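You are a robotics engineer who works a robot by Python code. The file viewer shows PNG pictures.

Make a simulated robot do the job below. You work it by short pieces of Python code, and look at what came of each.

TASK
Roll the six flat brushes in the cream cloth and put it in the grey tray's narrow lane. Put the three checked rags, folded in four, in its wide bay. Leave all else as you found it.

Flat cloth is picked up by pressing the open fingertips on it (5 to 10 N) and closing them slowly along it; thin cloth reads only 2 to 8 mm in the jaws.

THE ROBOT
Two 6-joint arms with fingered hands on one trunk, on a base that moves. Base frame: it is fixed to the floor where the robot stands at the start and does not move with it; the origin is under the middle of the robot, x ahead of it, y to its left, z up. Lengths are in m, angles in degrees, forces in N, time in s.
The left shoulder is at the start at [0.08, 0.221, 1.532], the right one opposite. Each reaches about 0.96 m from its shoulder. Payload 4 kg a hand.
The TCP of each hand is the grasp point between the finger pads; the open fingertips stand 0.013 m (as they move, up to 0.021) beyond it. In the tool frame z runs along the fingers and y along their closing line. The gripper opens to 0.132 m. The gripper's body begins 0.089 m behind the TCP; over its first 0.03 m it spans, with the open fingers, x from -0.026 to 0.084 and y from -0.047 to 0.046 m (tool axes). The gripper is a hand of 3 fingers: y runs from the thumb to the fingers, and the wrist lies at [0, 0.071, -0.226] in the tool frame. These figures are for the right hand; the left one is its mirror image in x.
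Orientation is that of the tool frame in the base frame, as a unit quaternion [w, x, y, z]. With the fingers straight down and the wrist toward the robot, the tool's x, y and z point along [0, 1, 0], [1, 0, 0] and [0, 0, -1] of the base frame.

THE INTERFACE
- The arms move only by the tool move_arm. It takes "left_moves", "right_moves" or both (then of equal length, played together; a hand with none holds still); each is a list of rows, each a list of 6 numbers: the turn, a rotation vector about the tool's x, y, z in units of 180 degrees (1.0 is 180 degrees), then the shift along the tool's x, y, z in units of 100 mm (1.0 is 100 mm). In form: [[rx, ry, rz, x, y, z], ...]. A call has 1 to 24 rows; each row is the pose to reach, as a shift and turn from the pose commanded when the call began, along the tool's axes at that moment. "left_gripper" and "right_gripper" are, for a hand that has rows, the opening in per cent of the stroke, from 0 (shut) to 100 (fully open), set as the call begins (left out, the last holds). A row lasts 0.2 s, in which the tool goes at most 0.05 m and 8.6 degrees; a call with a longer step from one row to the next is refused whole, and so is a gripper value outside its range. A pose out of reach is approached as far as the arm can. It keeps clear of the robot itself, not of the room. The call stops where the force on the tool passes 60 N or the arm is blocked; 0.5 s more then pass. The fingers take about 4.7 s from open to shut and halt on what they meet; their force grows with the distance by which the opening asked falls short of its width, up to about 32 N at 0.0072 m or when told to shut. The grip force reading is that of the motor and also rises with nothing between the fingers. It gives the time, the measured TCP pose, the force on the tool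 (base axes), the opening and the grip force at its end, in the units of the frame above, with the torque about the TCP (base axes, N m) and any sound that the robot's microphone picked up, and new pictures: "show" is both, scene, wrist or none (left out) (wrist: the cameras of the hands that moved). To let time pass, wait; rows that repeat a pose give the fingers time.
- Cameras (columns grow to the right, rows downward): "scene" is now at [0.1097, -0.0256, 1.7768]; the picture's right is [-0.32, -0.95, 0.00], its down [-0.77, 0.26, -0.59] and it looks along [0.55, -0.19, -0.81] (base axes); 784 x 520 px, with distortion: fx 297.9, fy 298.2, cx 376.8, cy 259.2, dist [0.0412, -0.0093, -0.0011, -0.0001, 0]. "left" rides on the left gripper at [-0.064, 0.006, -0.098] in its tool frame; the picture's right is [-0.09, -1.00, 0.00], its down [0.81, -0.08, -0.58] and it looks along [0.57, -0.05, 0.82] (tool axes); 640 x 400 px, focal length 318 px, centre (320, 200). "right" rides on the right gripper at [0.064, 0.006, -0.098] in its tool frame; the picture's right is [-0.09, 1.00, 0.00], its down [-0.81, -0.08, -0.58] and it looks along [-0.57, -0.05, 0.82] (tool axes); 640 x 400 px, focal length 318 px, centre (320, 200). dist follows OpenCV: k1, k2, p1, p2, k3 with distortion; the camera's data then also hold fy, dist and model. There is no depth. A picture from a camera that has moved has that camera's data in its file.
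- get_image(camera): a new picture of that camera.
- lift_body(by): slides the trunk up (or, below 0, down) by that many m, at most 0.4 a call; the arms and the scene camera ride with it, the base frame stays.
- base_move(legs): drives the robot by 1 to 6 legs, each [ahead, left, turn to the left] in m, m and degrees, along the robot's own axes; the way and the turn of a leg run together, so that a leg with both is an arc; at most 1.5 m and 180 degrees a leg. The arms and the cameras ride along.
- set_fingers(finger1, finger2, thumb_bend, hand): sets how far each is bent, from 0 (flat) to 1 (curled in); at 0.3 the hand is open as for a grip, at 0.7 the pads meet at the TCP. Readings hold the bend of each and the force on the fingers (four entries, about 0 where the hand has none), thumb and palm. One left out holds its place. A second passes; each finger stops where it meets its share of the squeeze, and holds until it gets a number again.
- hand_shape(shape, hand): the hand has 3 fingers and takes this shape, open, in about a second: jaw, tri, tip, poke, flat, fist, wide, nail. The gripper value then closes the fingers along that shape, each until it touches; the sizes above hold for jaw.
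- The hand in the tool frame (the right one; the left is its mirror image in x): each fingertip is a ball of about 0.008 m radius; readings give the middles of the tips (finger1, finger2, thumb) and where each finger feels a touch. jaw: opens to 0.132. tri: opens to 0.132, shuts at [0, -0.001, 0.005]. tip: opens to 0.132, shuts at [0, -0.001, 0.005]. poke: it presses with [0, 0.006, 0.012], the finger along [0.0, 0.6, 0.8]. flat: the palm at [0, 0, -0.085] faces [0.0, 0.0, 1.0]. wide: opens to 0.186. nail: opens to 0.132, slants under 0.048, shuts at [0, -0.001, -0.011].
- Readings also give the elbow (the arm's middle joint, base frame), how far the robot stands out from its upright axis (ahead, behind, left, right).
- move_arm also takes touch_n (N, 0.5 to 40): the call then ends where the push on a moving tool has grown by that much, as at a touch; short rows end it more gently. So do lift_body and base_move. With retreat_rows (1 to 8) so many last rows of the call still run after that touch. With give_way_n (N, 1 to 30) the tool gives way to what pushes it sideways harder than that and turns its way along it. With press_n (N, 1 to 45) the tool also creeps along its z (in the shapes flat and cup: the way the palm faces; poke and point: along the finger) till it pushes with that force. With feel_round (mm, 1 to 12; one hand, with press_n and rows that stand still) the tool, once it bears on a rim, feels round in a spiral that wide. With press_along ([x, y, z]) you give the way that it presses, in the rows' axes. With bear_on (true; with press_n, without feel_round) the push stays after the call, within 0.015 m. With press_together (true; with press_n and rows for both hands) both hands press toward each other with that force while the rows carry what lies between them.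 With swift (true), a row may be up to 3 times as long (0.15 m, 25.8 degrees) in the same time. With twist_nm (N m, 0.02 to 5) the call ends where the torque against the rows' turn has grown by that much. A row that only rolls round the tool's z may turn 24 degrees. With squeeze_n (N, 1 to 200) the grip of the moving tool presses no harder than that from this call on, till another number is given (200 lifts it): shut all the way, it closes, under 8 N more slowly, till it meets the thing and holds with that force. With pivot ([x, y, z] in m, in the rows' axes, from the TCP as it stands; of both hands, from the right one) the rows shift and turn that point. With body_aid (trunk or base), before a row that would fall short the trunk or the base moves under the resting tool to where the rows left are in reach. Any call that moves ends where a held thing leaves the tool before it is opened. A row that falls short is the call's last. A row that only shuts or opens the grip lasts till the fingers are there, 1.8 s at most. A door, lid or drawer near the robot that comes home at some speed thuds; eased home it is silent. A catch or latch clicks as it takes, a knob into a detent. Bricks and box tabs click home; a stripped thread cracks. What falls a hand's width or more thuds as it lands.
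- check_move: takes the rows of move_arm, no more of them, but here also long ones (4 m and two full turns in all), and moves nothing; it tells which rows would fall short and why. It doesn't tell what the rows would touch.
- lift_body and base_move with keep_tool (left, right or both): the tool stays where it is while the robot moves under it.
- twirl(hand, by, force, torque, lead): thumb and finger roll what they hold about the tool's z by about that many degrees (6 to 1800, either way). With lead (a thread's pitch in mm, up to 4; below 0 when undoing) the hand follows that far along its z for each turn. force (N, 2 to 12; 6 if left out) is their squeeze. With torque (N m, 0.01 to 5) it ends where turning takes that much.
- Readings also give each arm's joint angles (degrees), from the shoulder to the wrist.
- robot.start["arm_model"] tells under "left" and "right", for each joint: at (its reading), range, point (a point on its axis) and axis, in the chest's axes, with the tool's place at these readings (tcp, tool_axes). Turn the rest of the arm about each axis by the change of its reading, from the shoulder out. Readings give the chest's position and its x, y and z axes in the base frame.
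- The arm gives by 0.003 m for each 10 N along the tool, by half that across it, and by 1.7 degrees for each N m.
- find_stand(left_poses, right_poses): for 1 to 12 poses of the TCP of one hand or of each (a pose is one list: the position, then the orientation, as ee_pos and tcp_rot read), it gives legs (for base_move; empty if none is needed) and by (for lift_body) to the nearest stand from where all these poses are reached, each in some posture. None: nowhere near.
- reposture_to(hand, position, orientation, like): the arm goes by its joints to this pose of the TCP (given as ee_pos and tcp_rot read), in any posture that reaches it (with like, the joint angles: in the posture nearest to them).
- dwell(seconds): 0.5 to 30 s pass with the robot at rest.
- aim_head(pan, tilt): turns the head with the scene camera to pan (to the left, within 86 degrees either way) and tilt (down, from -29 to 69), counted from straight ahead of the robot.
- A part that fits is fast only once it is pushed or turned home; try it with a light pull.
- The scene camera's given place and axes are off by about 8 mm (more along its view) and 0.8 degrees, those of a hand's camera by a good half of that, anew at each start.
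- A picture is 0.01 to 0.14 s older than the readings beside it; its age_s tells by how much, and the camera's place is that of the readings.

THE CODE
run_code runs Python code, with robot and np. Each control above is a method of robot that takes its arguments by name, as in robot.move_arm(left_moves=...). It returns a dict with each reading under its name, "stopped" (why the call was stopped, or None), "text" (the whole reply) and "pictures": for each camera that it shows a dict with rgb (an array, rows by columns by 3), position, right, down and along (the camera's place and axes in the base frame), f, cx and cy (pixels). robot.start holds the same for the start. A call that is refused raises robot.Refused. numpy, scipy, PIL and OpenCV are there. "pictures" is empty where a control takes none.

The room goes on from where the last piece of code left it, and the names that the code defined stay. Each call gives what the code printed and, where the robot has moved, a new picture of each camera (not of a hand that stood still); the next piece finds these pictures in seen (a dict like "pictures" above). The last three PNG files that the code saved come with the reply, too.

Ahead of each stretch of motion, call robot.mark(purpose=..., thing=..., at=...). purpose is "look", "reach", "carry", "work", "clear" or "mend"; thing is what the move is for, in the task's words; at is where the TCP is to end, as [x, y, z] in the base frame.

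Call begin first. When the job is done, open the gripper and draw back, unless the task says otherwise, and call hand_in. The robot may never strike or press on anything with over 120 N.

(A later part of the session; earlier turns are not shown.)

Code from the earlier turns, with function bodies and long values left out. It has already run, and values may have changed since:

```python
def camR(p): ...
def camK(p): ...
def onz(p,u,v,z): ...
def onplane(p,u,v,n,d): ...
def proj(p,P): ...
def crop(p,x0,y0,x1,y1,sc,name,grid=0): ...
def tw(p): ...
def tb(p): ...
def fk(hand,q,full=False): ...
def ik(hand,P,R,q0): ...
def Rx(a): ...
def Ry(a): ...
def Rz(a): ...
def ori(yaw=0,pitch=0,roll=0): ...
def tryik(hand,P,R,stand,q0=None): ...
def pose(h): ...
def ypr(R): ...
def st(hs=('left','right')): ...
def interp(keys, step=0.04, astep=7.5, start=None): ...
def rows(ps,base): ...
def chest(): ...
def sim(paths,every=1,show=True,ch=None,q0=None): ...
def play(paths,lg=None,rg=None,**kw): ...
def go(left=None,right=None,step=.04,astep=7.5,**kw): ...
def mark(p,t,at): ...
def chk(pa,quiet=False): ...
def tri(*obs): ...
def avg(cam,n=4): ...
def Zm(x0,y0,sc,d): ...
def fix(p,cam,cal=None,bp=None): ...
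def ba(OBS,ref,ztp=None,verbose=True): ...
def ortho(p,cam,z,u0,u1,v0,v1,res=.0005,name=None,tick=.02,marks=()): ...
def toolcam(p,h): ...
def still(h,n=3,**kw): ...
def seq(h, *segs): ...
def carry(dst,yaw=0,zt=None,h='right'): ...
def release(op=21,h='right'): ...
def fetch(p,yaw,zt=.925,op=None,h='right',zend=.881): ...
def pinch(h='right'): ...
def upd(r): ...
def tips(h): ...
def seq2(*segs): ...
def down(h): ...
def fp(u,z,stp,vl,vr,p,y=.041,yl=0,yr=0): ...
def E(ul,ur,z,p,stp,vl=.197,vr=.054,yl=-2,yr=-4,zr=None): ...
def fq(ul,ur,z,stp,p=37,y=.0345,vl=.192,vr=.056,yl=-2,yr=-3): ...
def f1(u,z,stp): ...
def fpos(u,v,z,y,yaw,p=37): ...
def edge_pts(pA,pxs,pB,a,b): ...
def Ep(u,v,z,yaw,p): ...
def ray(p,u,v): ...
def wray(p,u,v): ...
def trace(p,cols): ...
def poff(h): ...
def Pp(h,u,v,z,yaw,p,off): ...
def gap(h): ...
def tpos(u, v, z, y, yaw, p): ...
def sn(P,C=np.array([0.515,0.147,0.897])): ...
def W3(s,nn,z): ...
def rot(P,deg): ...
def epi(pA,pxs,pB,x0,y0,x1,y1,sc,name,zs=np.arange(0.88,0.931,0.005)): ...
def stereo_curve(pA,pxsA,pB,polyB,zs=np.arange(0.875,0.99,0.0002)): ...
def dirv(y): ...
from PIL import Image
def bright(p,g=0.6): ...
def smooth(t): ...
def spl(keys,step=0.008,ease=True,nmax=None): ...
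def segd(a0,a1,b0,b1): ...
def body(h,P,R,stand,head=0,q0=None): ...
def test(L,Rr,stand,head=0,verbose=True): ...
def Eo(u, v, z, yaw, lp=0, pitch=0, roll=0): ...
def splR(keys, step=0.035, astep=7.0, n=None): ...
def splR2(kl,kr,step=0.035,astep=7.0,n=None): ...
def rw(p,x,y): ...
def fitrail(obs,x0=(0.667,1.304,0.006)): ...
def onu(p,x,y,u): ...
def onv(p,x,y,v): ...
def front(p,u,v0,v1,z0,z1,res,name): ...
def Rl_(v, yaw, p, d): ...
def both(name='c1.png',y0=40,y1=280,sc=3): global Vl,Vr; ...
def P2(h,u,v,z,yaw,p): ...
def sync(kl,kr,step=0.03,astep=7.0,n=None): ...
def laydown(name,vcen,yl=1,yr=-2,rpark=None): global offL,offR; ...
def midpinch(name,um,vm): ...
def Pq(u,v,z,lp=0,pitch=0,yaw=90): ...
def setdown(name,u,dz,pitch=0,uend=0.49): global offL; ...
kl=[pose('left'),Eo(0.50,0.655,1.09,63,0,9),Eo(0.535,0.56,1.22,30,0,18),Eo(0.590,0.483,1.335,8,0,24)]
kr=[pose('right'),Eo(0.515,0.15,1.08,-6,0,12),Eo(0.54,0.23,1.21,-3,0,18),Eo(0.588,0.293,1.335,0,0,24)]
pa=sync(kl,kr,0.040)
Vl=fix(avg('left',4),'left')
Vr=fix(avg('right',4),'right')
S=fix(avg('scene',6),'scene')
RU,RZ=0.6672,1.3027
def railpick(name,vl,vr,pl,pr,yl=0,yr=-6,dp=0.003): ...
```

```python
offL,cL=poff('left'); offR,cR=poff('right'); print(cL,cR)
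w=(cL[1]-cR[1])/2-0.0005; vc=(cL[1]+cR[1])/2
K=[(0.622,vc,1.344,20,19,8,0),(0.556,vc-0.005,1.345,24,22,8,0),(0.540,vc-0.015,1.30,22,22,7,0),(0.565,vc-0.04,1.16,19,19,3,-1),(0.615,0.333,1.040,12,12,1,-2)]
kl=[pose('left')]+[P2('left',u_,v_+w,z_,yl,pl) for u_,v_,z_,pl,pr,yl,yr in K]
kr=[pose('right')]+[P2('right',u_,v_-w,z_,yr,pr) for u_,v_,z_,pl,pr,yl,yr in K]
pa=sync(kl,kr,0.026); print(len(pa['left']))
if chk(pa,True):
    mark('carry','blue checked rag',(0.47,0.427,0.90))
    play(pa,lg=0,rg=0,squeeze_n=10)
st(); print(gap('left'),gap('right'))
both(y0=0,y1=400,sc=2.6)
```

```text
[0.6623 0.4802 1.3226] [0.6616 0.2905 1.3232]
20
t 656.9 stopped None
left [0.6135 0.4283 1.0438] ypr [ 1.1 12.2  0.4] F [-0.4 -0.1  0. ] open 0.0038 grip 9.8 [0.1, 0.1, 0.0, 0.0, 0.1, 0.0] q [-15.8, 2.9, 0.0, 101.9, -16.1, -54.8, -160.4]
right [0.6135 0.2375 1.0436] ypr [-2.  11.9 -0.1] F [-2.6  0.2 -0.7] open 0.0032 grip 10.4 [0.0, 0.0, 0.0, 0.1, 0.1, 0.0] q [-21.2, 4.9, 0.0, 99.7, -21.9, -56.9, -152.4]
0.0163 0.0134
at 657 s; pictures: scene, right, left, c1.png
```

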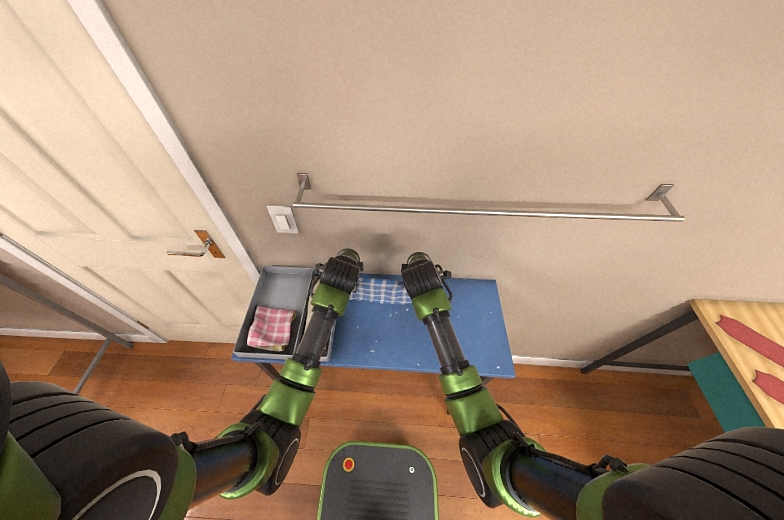

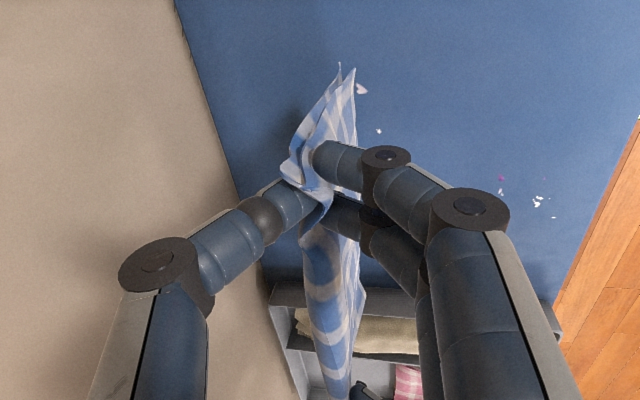

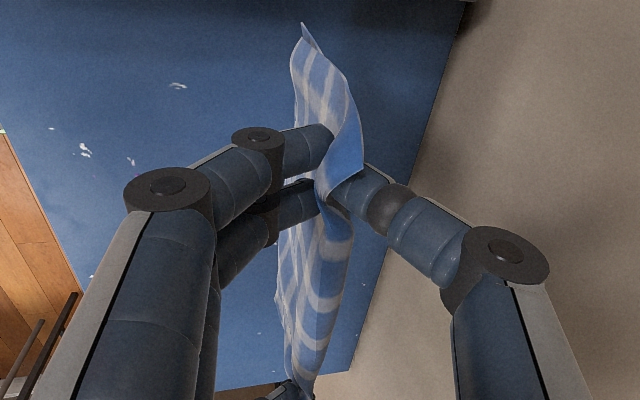

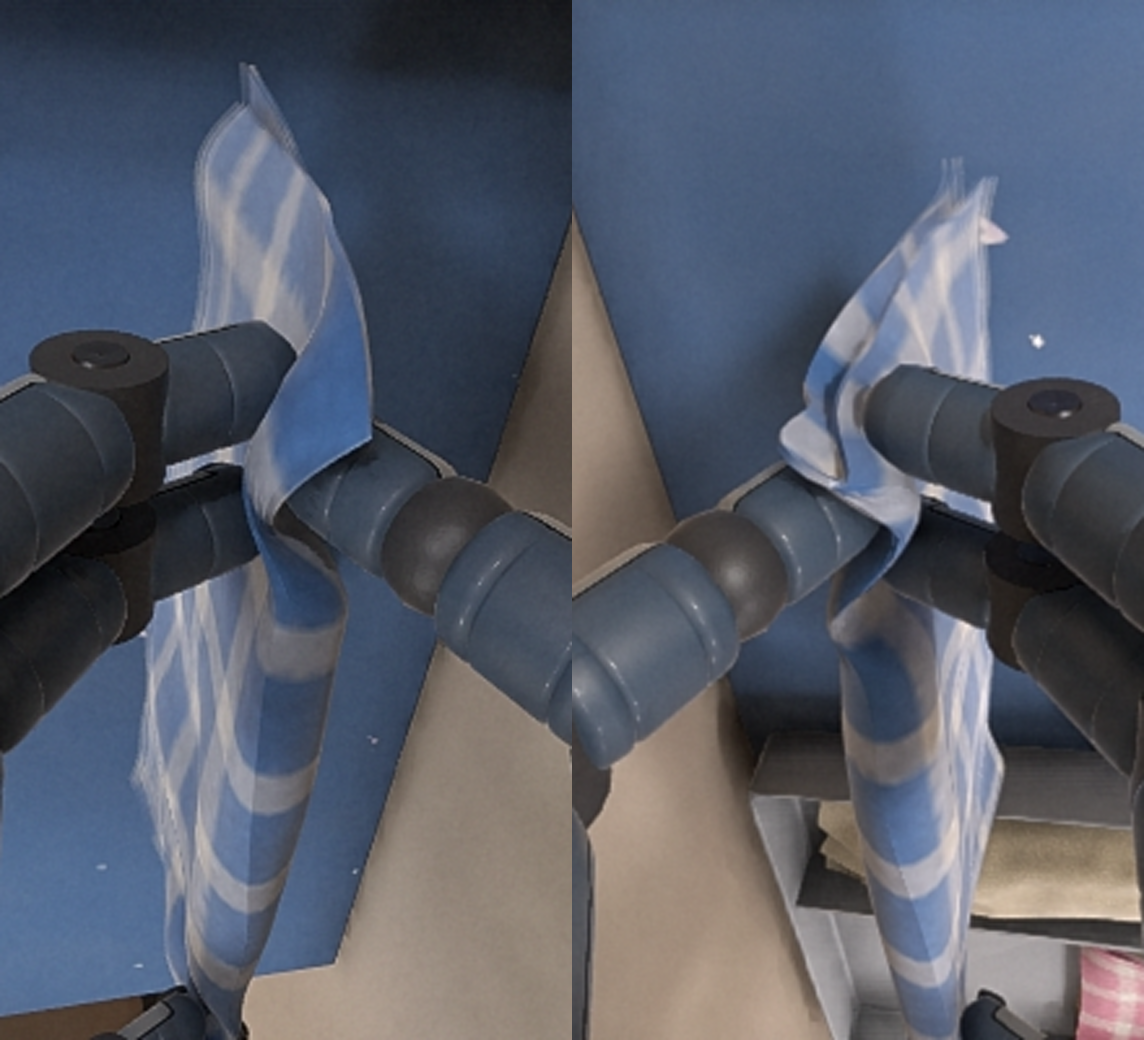

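```python
print(laydown('blue checked rag',0.333))
st()
Vl=fix(avg('left',3),'left'); Vr=fix(avg('right',3),'right'); S=fix(avg('scene',4),'scene')
ortho(Vr,None,0.884,0.40,0.66,0.16,0.49,0.0004,'c1.png'); ortho(bright(Vl,0.7),None,0.884,0.40,0.66,0.16,0.49,0.0004,'c2.png'); ortho(S,None,0.90,0.38,0.78,0.44,0.82,0.0005,'c3.png')
```

```text
True
t 669.1 stopped None
left [0.5229 0.3453 0.9643] ypr [90.2 -0.2  0.2] F [-0.7 -0.  -0.7] open 0.0602 grip 0.1 [0.0, 0.1, 0.0, 0.1, 0.0, 0.1] q [-32.4, 16.4, 0.0, 74.6, -35.8, -111.0, -65.0]
right [0.5095 0.0978 0.9846] ypr [-5.7  8.   0. ] F [-1.5 -0.6 -1.1] open 0.023 grip 0.1 [0.0, 0.0, 0.0, 0.0, 0.0, 0.0] q [-2.8, -13.5, 0.0, 110.0, -8.0, -48.9, -168.3]
at 669 s; pictures: scene, right, left, c1.png, c2.png, c3.png
```

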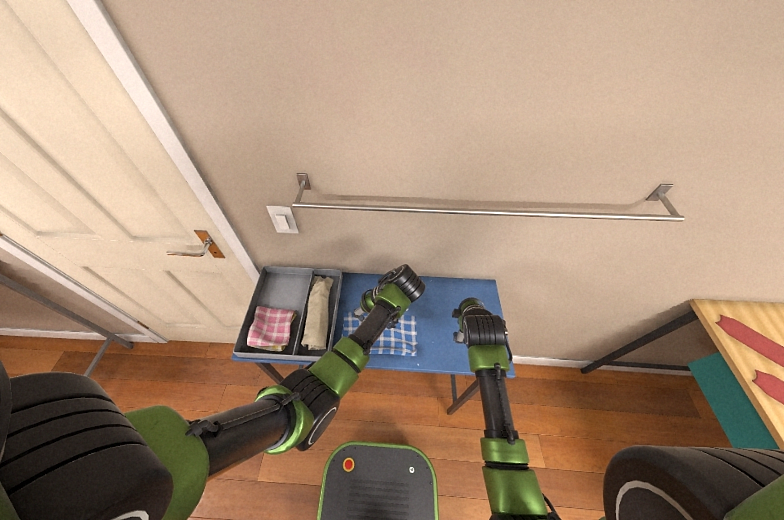

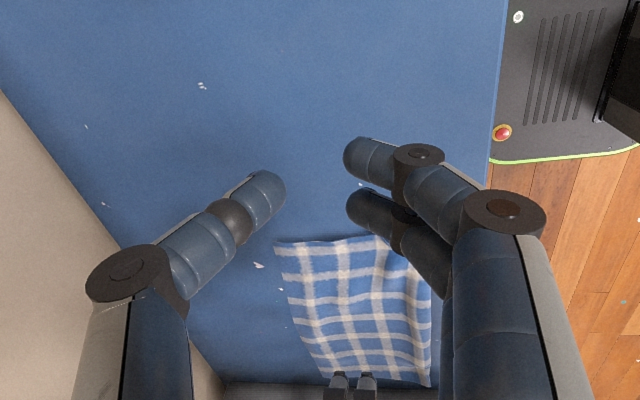

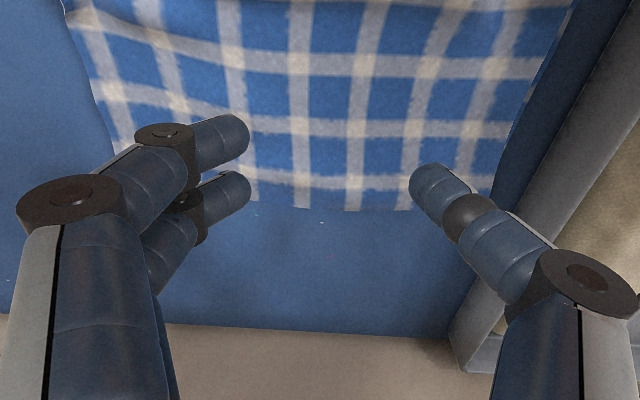

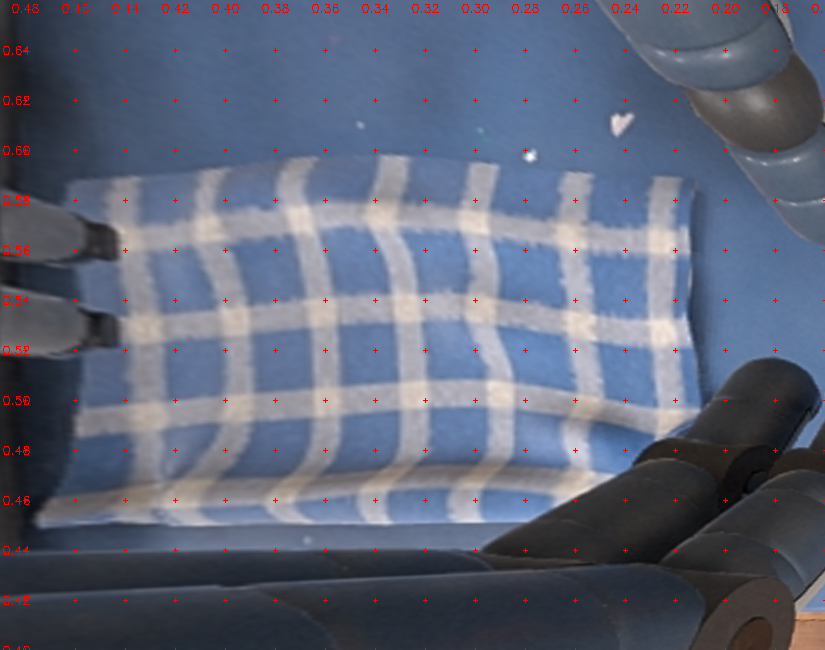

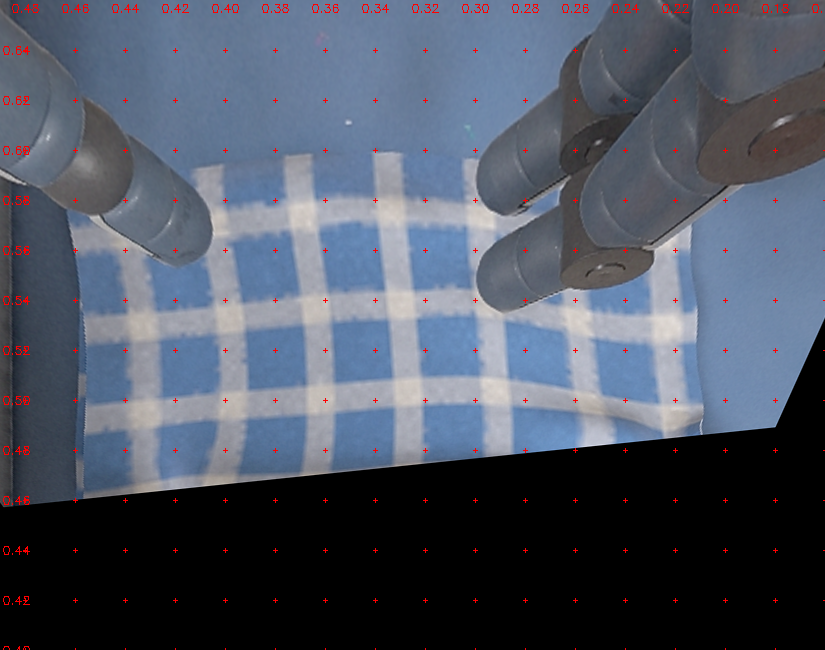

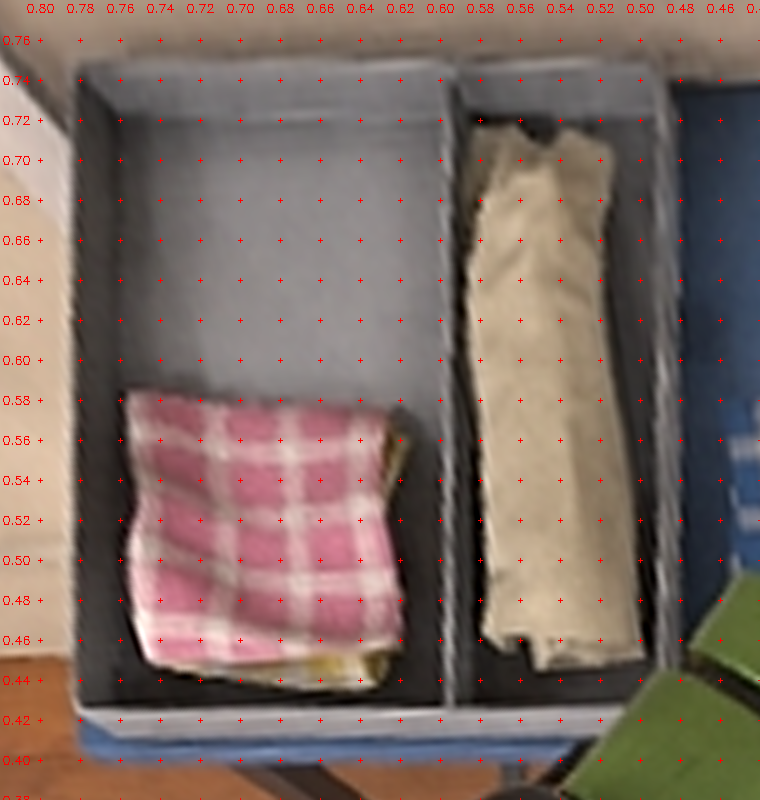

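```python
midpinch('blue checked rag',0.528,0.335)
st(['left']); print(tips('left'),gap('left'))
Vl=fix(avg('left',3),'left'); Vr=fix(avg('right',3),'right')
crop(Vr,240,200,460,400,5,'c1.png')
```

```text
[-0.9078 -0.4312  7.6   ]
t 678.6 stopped None
left [0.5282 0.3346 0.8953] ypr [89.7  0.2 -0.1] F [-0.3 -0.6  6.9] open 0.001 grip 11.8 [0.1, 0.1, 0.0, 0.0, 0.0, 0.0] q [-33.1, 20.7, 0.0, 56.5, -33.4, -99.3, -56.4]
[[0.5156 0.3318 0.8903]
 [0.5407 0.3317 0.8906]
 [0.5279 0.3486 0.8914]] 0.0169
at 679 s; pictures: scene, left, c1.png
```

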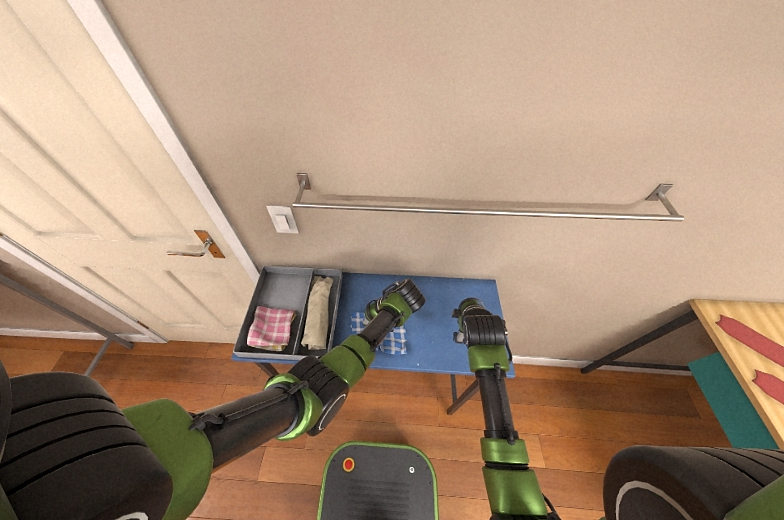

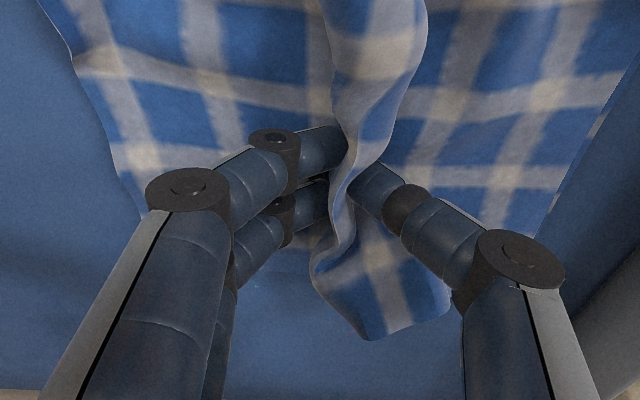

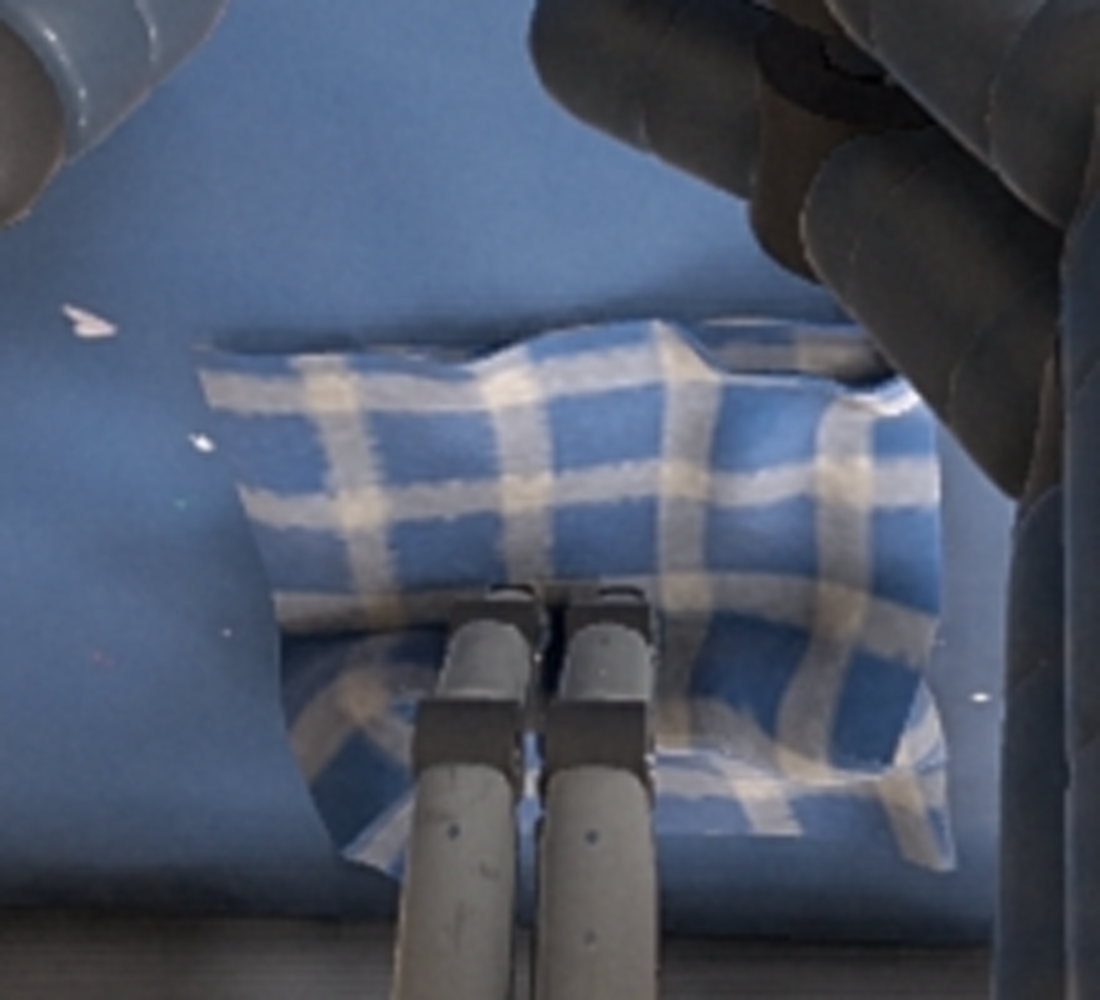

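```python
offL,cL=poff('left'); print(cL)
keys=[(*cL,0),(cL[0],cL[1]+0.001,0.905,0),(cL[0],cL[1]+0.003,0.95,-2),(cL[0],cL[1]+0.012,0.99,-7),(cL[0]+0.002,cL[1]+0.040,1.020,-9)]
pa={'left':[Pq(*k_) for k_ in spl(keys,0.015)]}
if chk(pa,True):
    mark('work','blue checked rag',(0.53,0.38,1.025))
    play(pa,lg=0); print(gap('left'))
    Vr=fix(avg('right',2),'right'); Vl=fix(avg('left',2),'left'); S=fix(avg('scene',4),'scene')
    Image.fromarray(bright(Vl,0.7)['rgb']).resize((1280,800),Image.BICUBIC).save('c1.png'); crop(S,310,240,430,370,8,'c2.png')
st(['left'])
```

```text
[0.528  0.3402 0.8909]
0.0145
t 681.5 stopped None
left [0.5296 0.377  1.023 ] ypr [90.2 -0.2 -8.9] F [-0.2 -1.3 -0.6] open 0.0003 grip 12.2 [0.0, 0.0, 0.0, 0.1, 0.0, 0.0] q [-24.7, 12.3, 0.0, 91.4, -31.0, -114.4, -75.9]
at 682 s; pictures: scene, left, c1.png, c2.png
```

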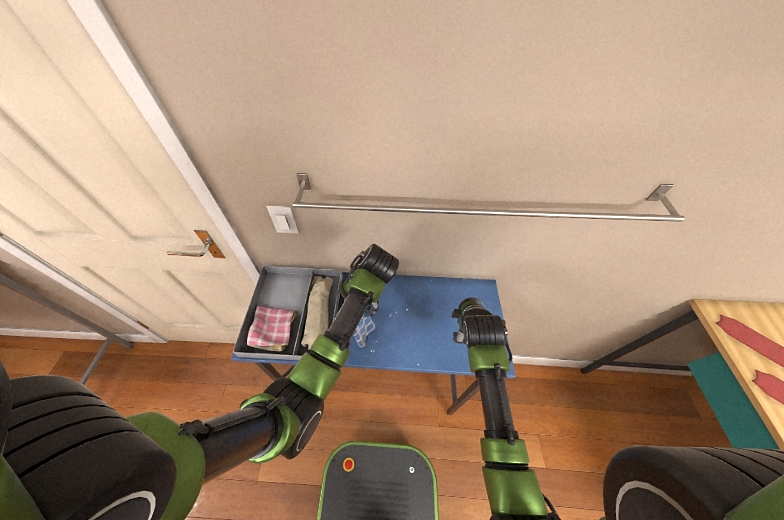

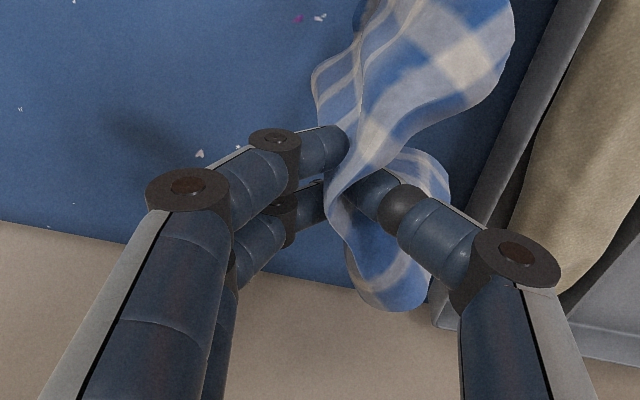

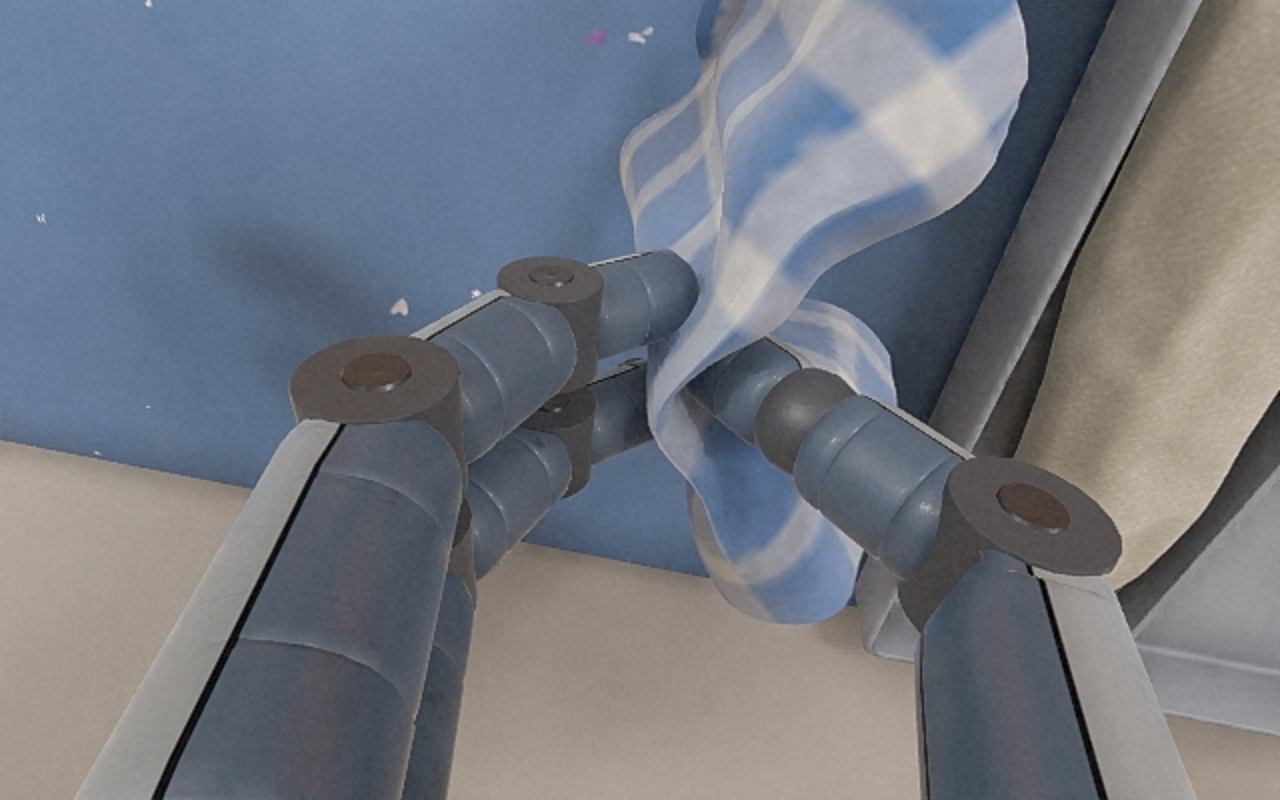

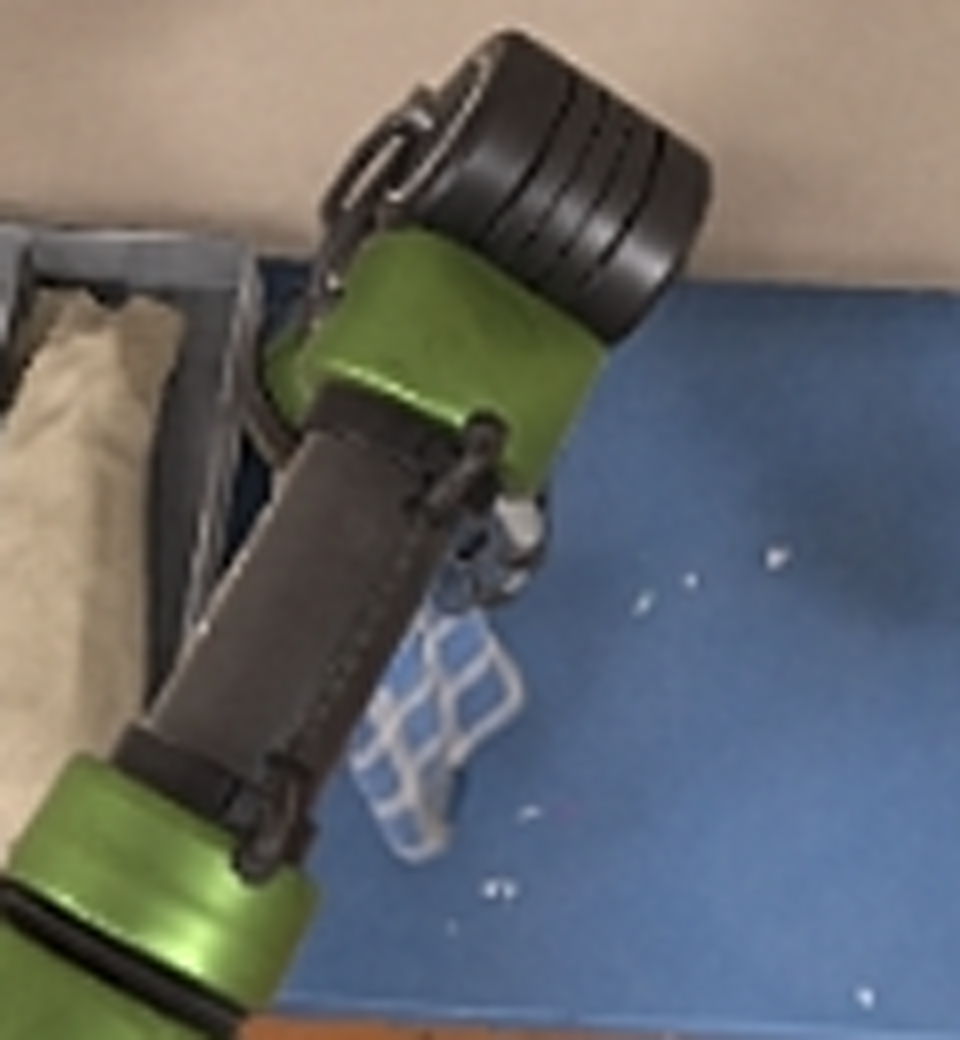

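```python
offL,cL=poff('left'); print(cL)
keys2=[(*cL,-9),(0.570,0.44,1.024,-7),(0.607,0.495,1.013,-4),(0.638,0.540,0.993,-1),(0.657,0.590,0.976,0),(0.659,0.640,0.952,0),(0.658,0.675,0.932,0)]
pb={'left':[Pq(*k_) for k_ in spl(keys2,0.021)]}
stand=chest()[0]; dmin=9
for P_,R_ in pb['left']:
    wr_=P_+R_@np.array([0,0.071,-0.226]); dmin=min(dmin,np.hypot(wr_[0]-0.667,wr_[2]-1.303))
print('wrist-rail',dmin,len(pb['left']))
if chk(pb,True) and dmin>0.08:
    mark('carry','blue checked rag',(0.658,0.71,0.907))
    play(pb)
st(['left']); print(gap('left'))
Vl=fix(avg('left',3),'left'); S=fix(avg('scene',4),'scene')
Image.fromarray(bright(Vl,0.7)['rgb']).resize((1280,800),Image.BICUBIC).save('c1.png'); crop(S,210,240,360,380,7,'c2.png')
```

```text
[0.5293 0.3813 1.018 ]
wrist-rail 0.0788474010226421 21
t 681.5 stopped None
left [0.5296 0.377  1.023 ] ypr [90.2 -0.2 -8.9] F [-0.2 -1.3 -0.6] open 0.0003 grip 12.2 [0.0, 0.0, 0.0, 0.1, 0.0, 0.0] q [-24.7, 12.3, 0.0, 91.4, -31.0, -114.4, -75.9]
0.0145
at 683 s; pictures: scene, c1.png, c2.png
```

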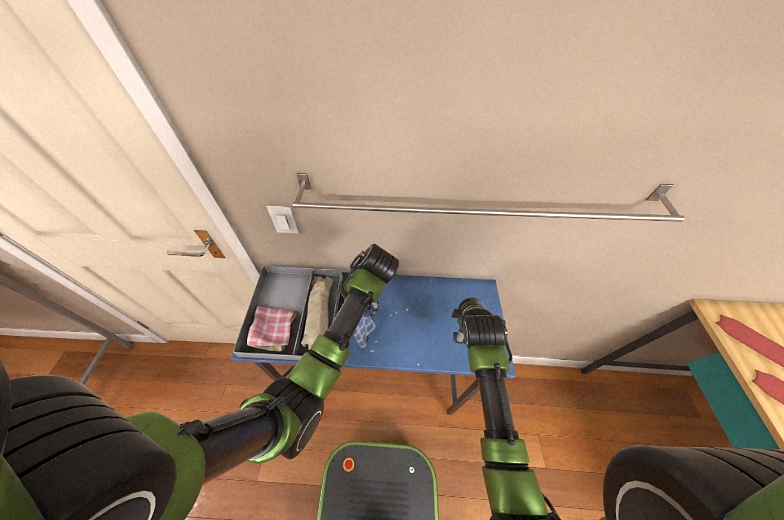

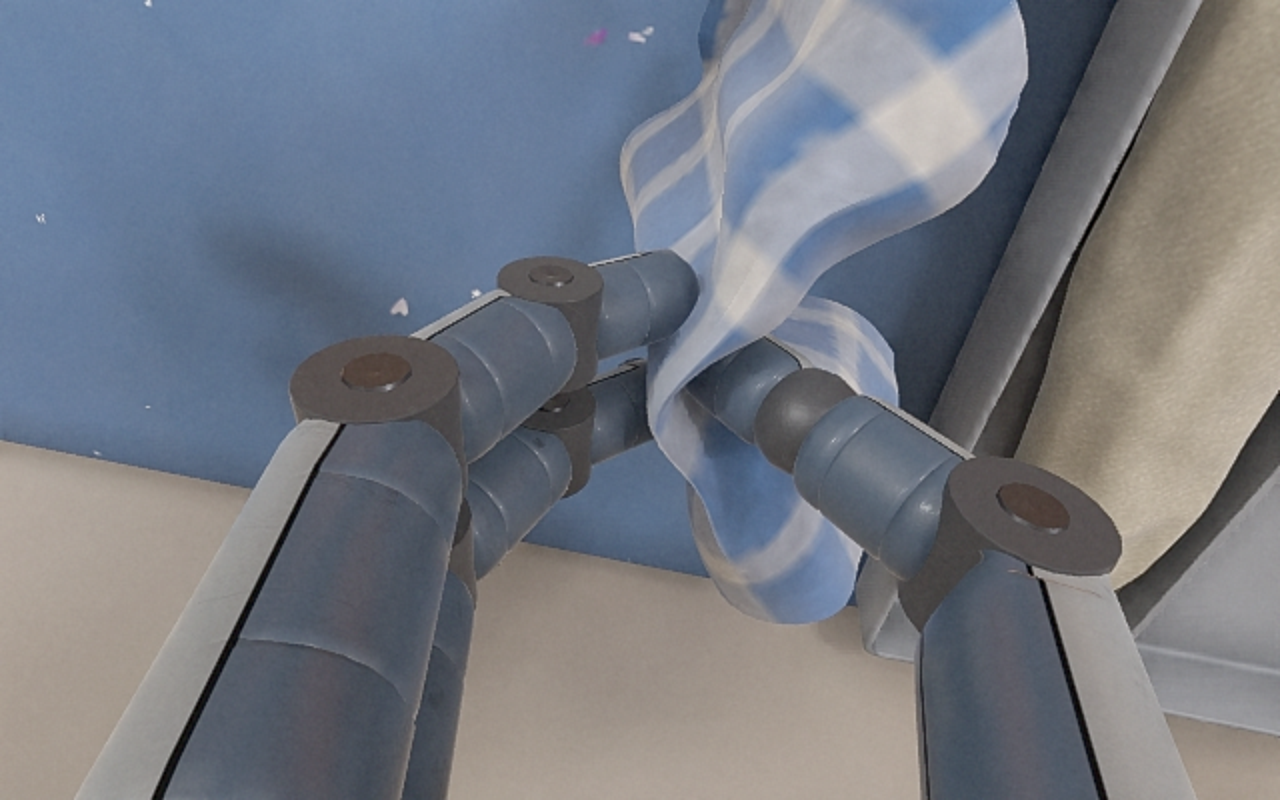

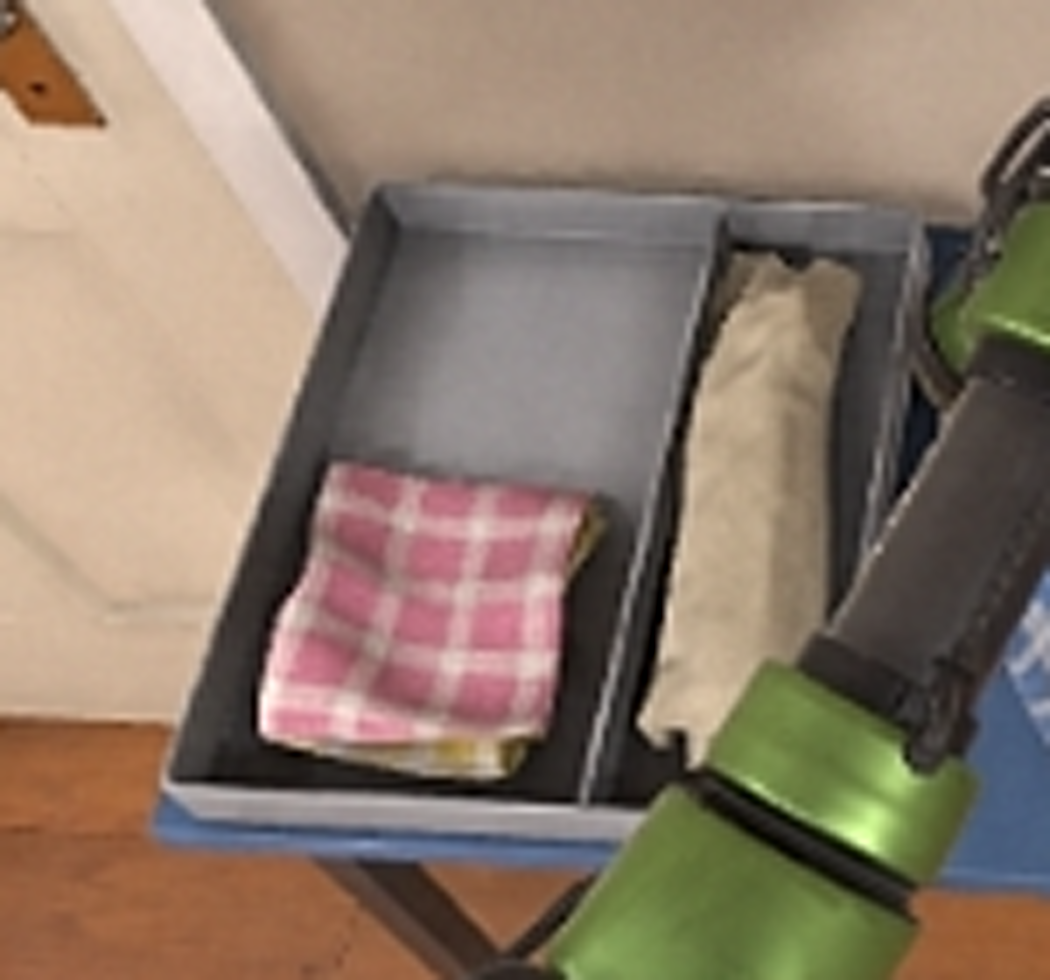

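```python
keys2=[(*cL,-9),(0.570,0.44,1.019,-7),(0.607,0.495,1.004,-3),(0.638,0.540,0.985,-1),(0.657,0.590,0.971,0),(0.659,0.640,0.950,0),(0.658,0.675,0.932,0)]
pb={'left':[Pq(*k_) for k_ in spl(keys2,0.020)]}
dmin=9
for P_,R_ in pb['left']:
    wr_=P_+R_@np.array([0,0.071,-0.226]); dmin=min(dmin,np.hypot(wr_[0]-0.667,wr_[2]-1.303))
print('wrist-rail',dmin,len(pb['left']))
if chk(pb,True) and dmin>0.082:
    mark('carry','blue checked rag',(0.658,0.71,0.907))
    play(pb)
st(['left']); print(gap('left'))
Vl=fix(avg('left',3),'left'); S=fix(avg('scene',4),'scene')
Image.fromarray(bright(Vl,0.7)['rgb']).resize((1280,800),Image.BICUBIC).save('c1.png'); crop(S,210,240,360,380,7,'c2.png')
```

```text
wrist-rail 0.08709382875913356 22
t 687.9 stopped None
left [0.6585 0.6698 0.9348] ypr [90.2 -0.1 -0.2] F [-0.  -1.1 -0.3] open 0.0003 grip 12.2 [0.1, 0.0, 0.0, 0.0, 0.0, 0.0] q [6.8, 30.4, 0.0, 48.2, -40.6, -76.7, -87.9]
0.0145
at 688 s; pictures: scene, left, c1.png, c2.png
```

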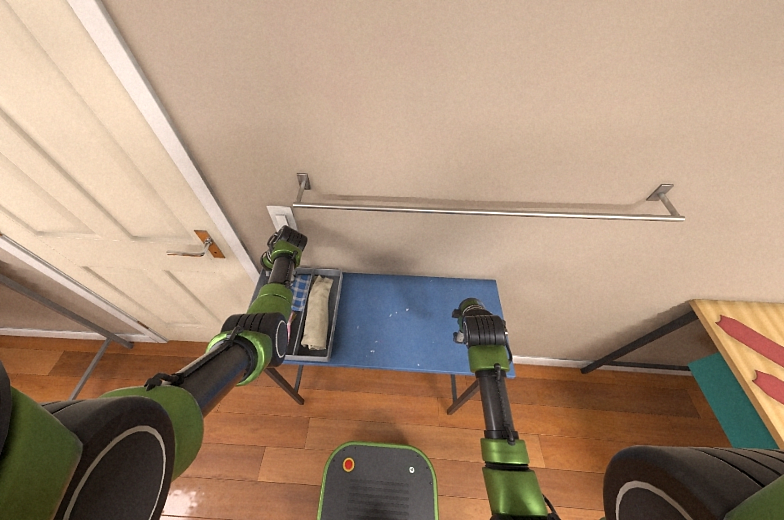

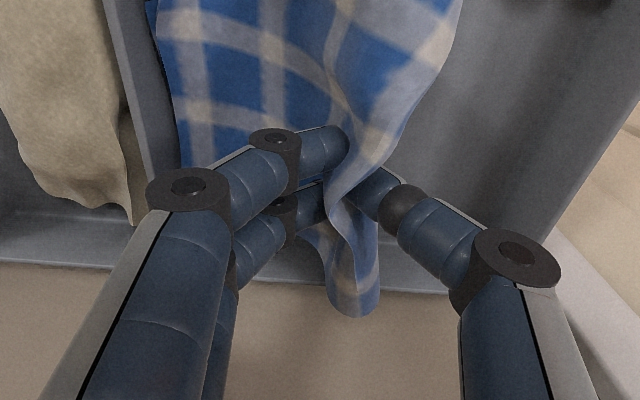

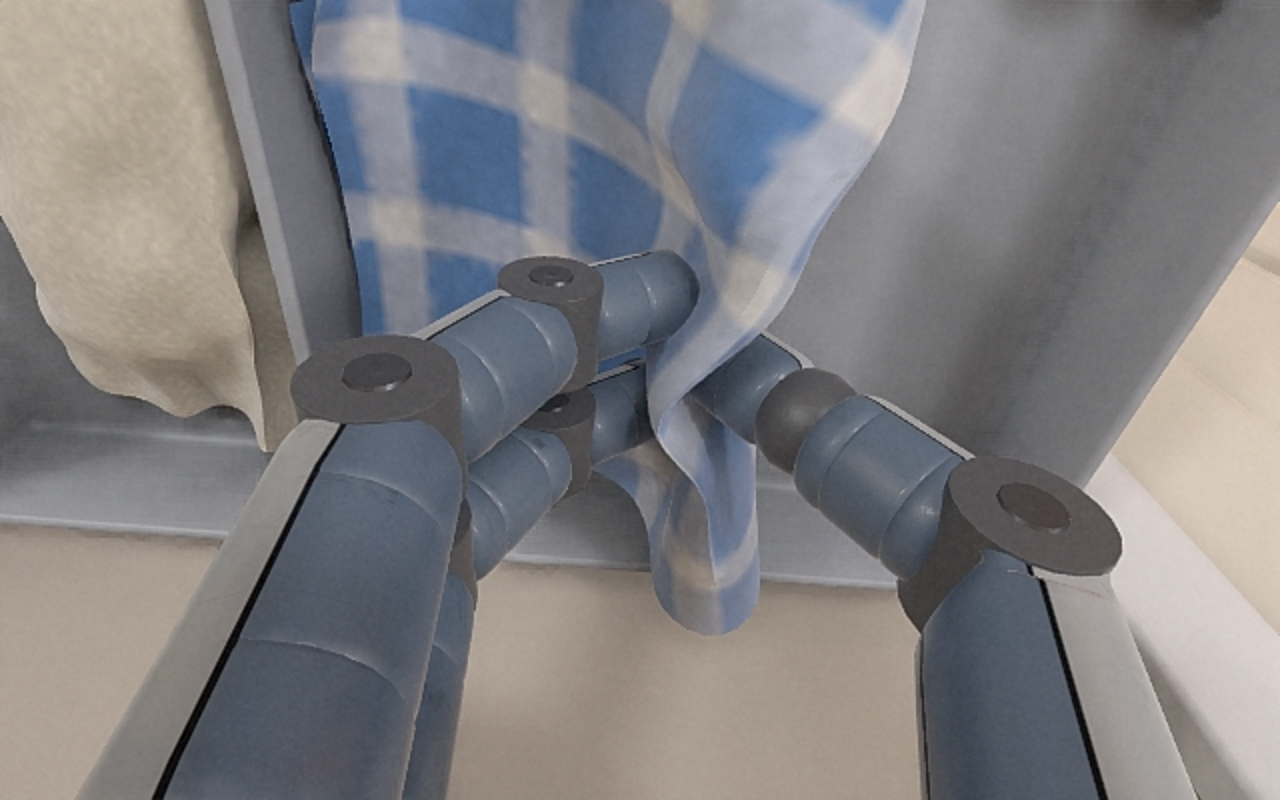

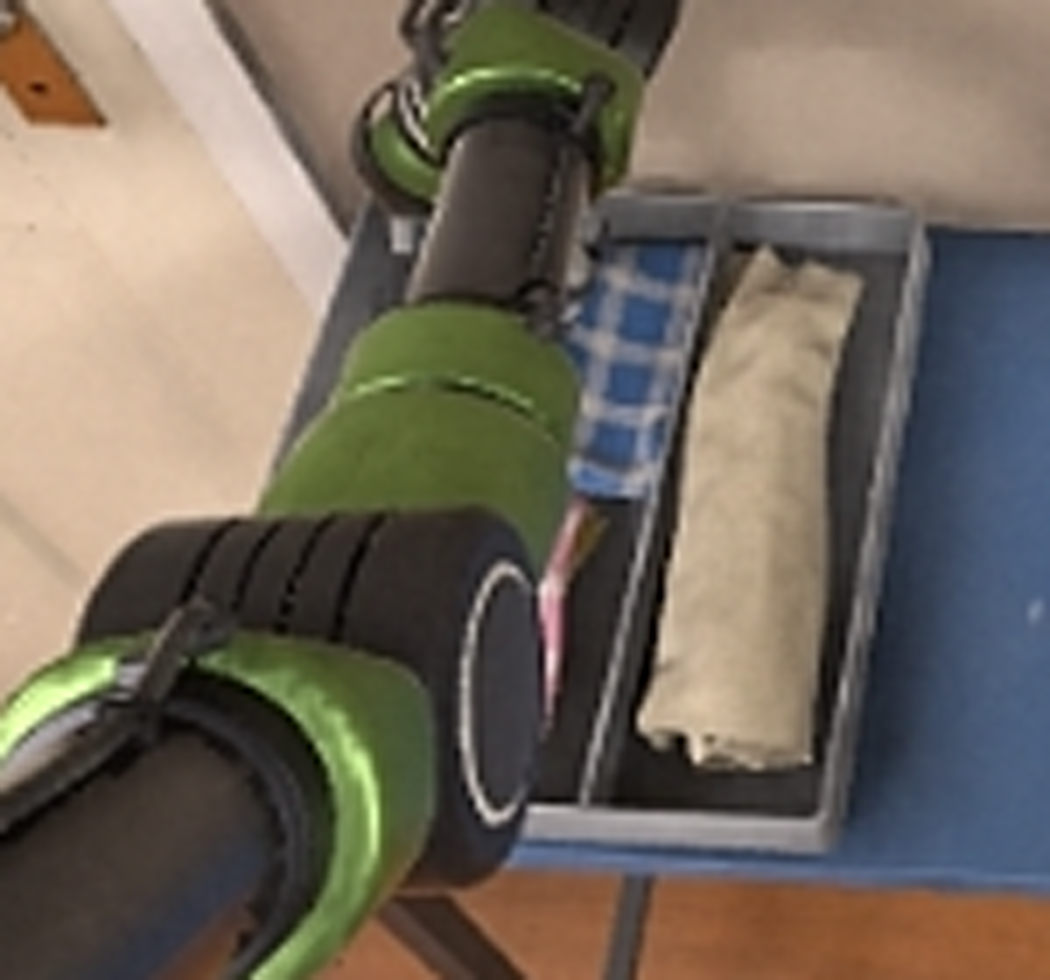

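```python
print(setdown('blue checked rag',0.657,0.0,uend=0.605))
st(['left'])
Vl=fix(avg('left',3),'left'); S=fix(avg('scene',4),'scene')
Image.fromarray(bright(Vl,0.8)['rgb']).resize((1280,800),Image.BICUBIC).save('c1.png'); crop(S,210,240,360,380,7,'c2.png')
```

```text
[-0.9 -1.7  1. ]
True
t 694.0 stopped None
left [0.6055 0.7143 1.0048] ypr [90.4  0.1  0.1] F [-0.1 -0.6 -0.5] open 0.023 grip 0.1 [0.0, 0.1, 0.1, 0.0, 0.0, 0.0] q [12.4, 19.5, 0.0, 77.0, -39.0, -86.8, -103.5]
at 694 s; pictures: scene, left, c1.png, c2.png
```

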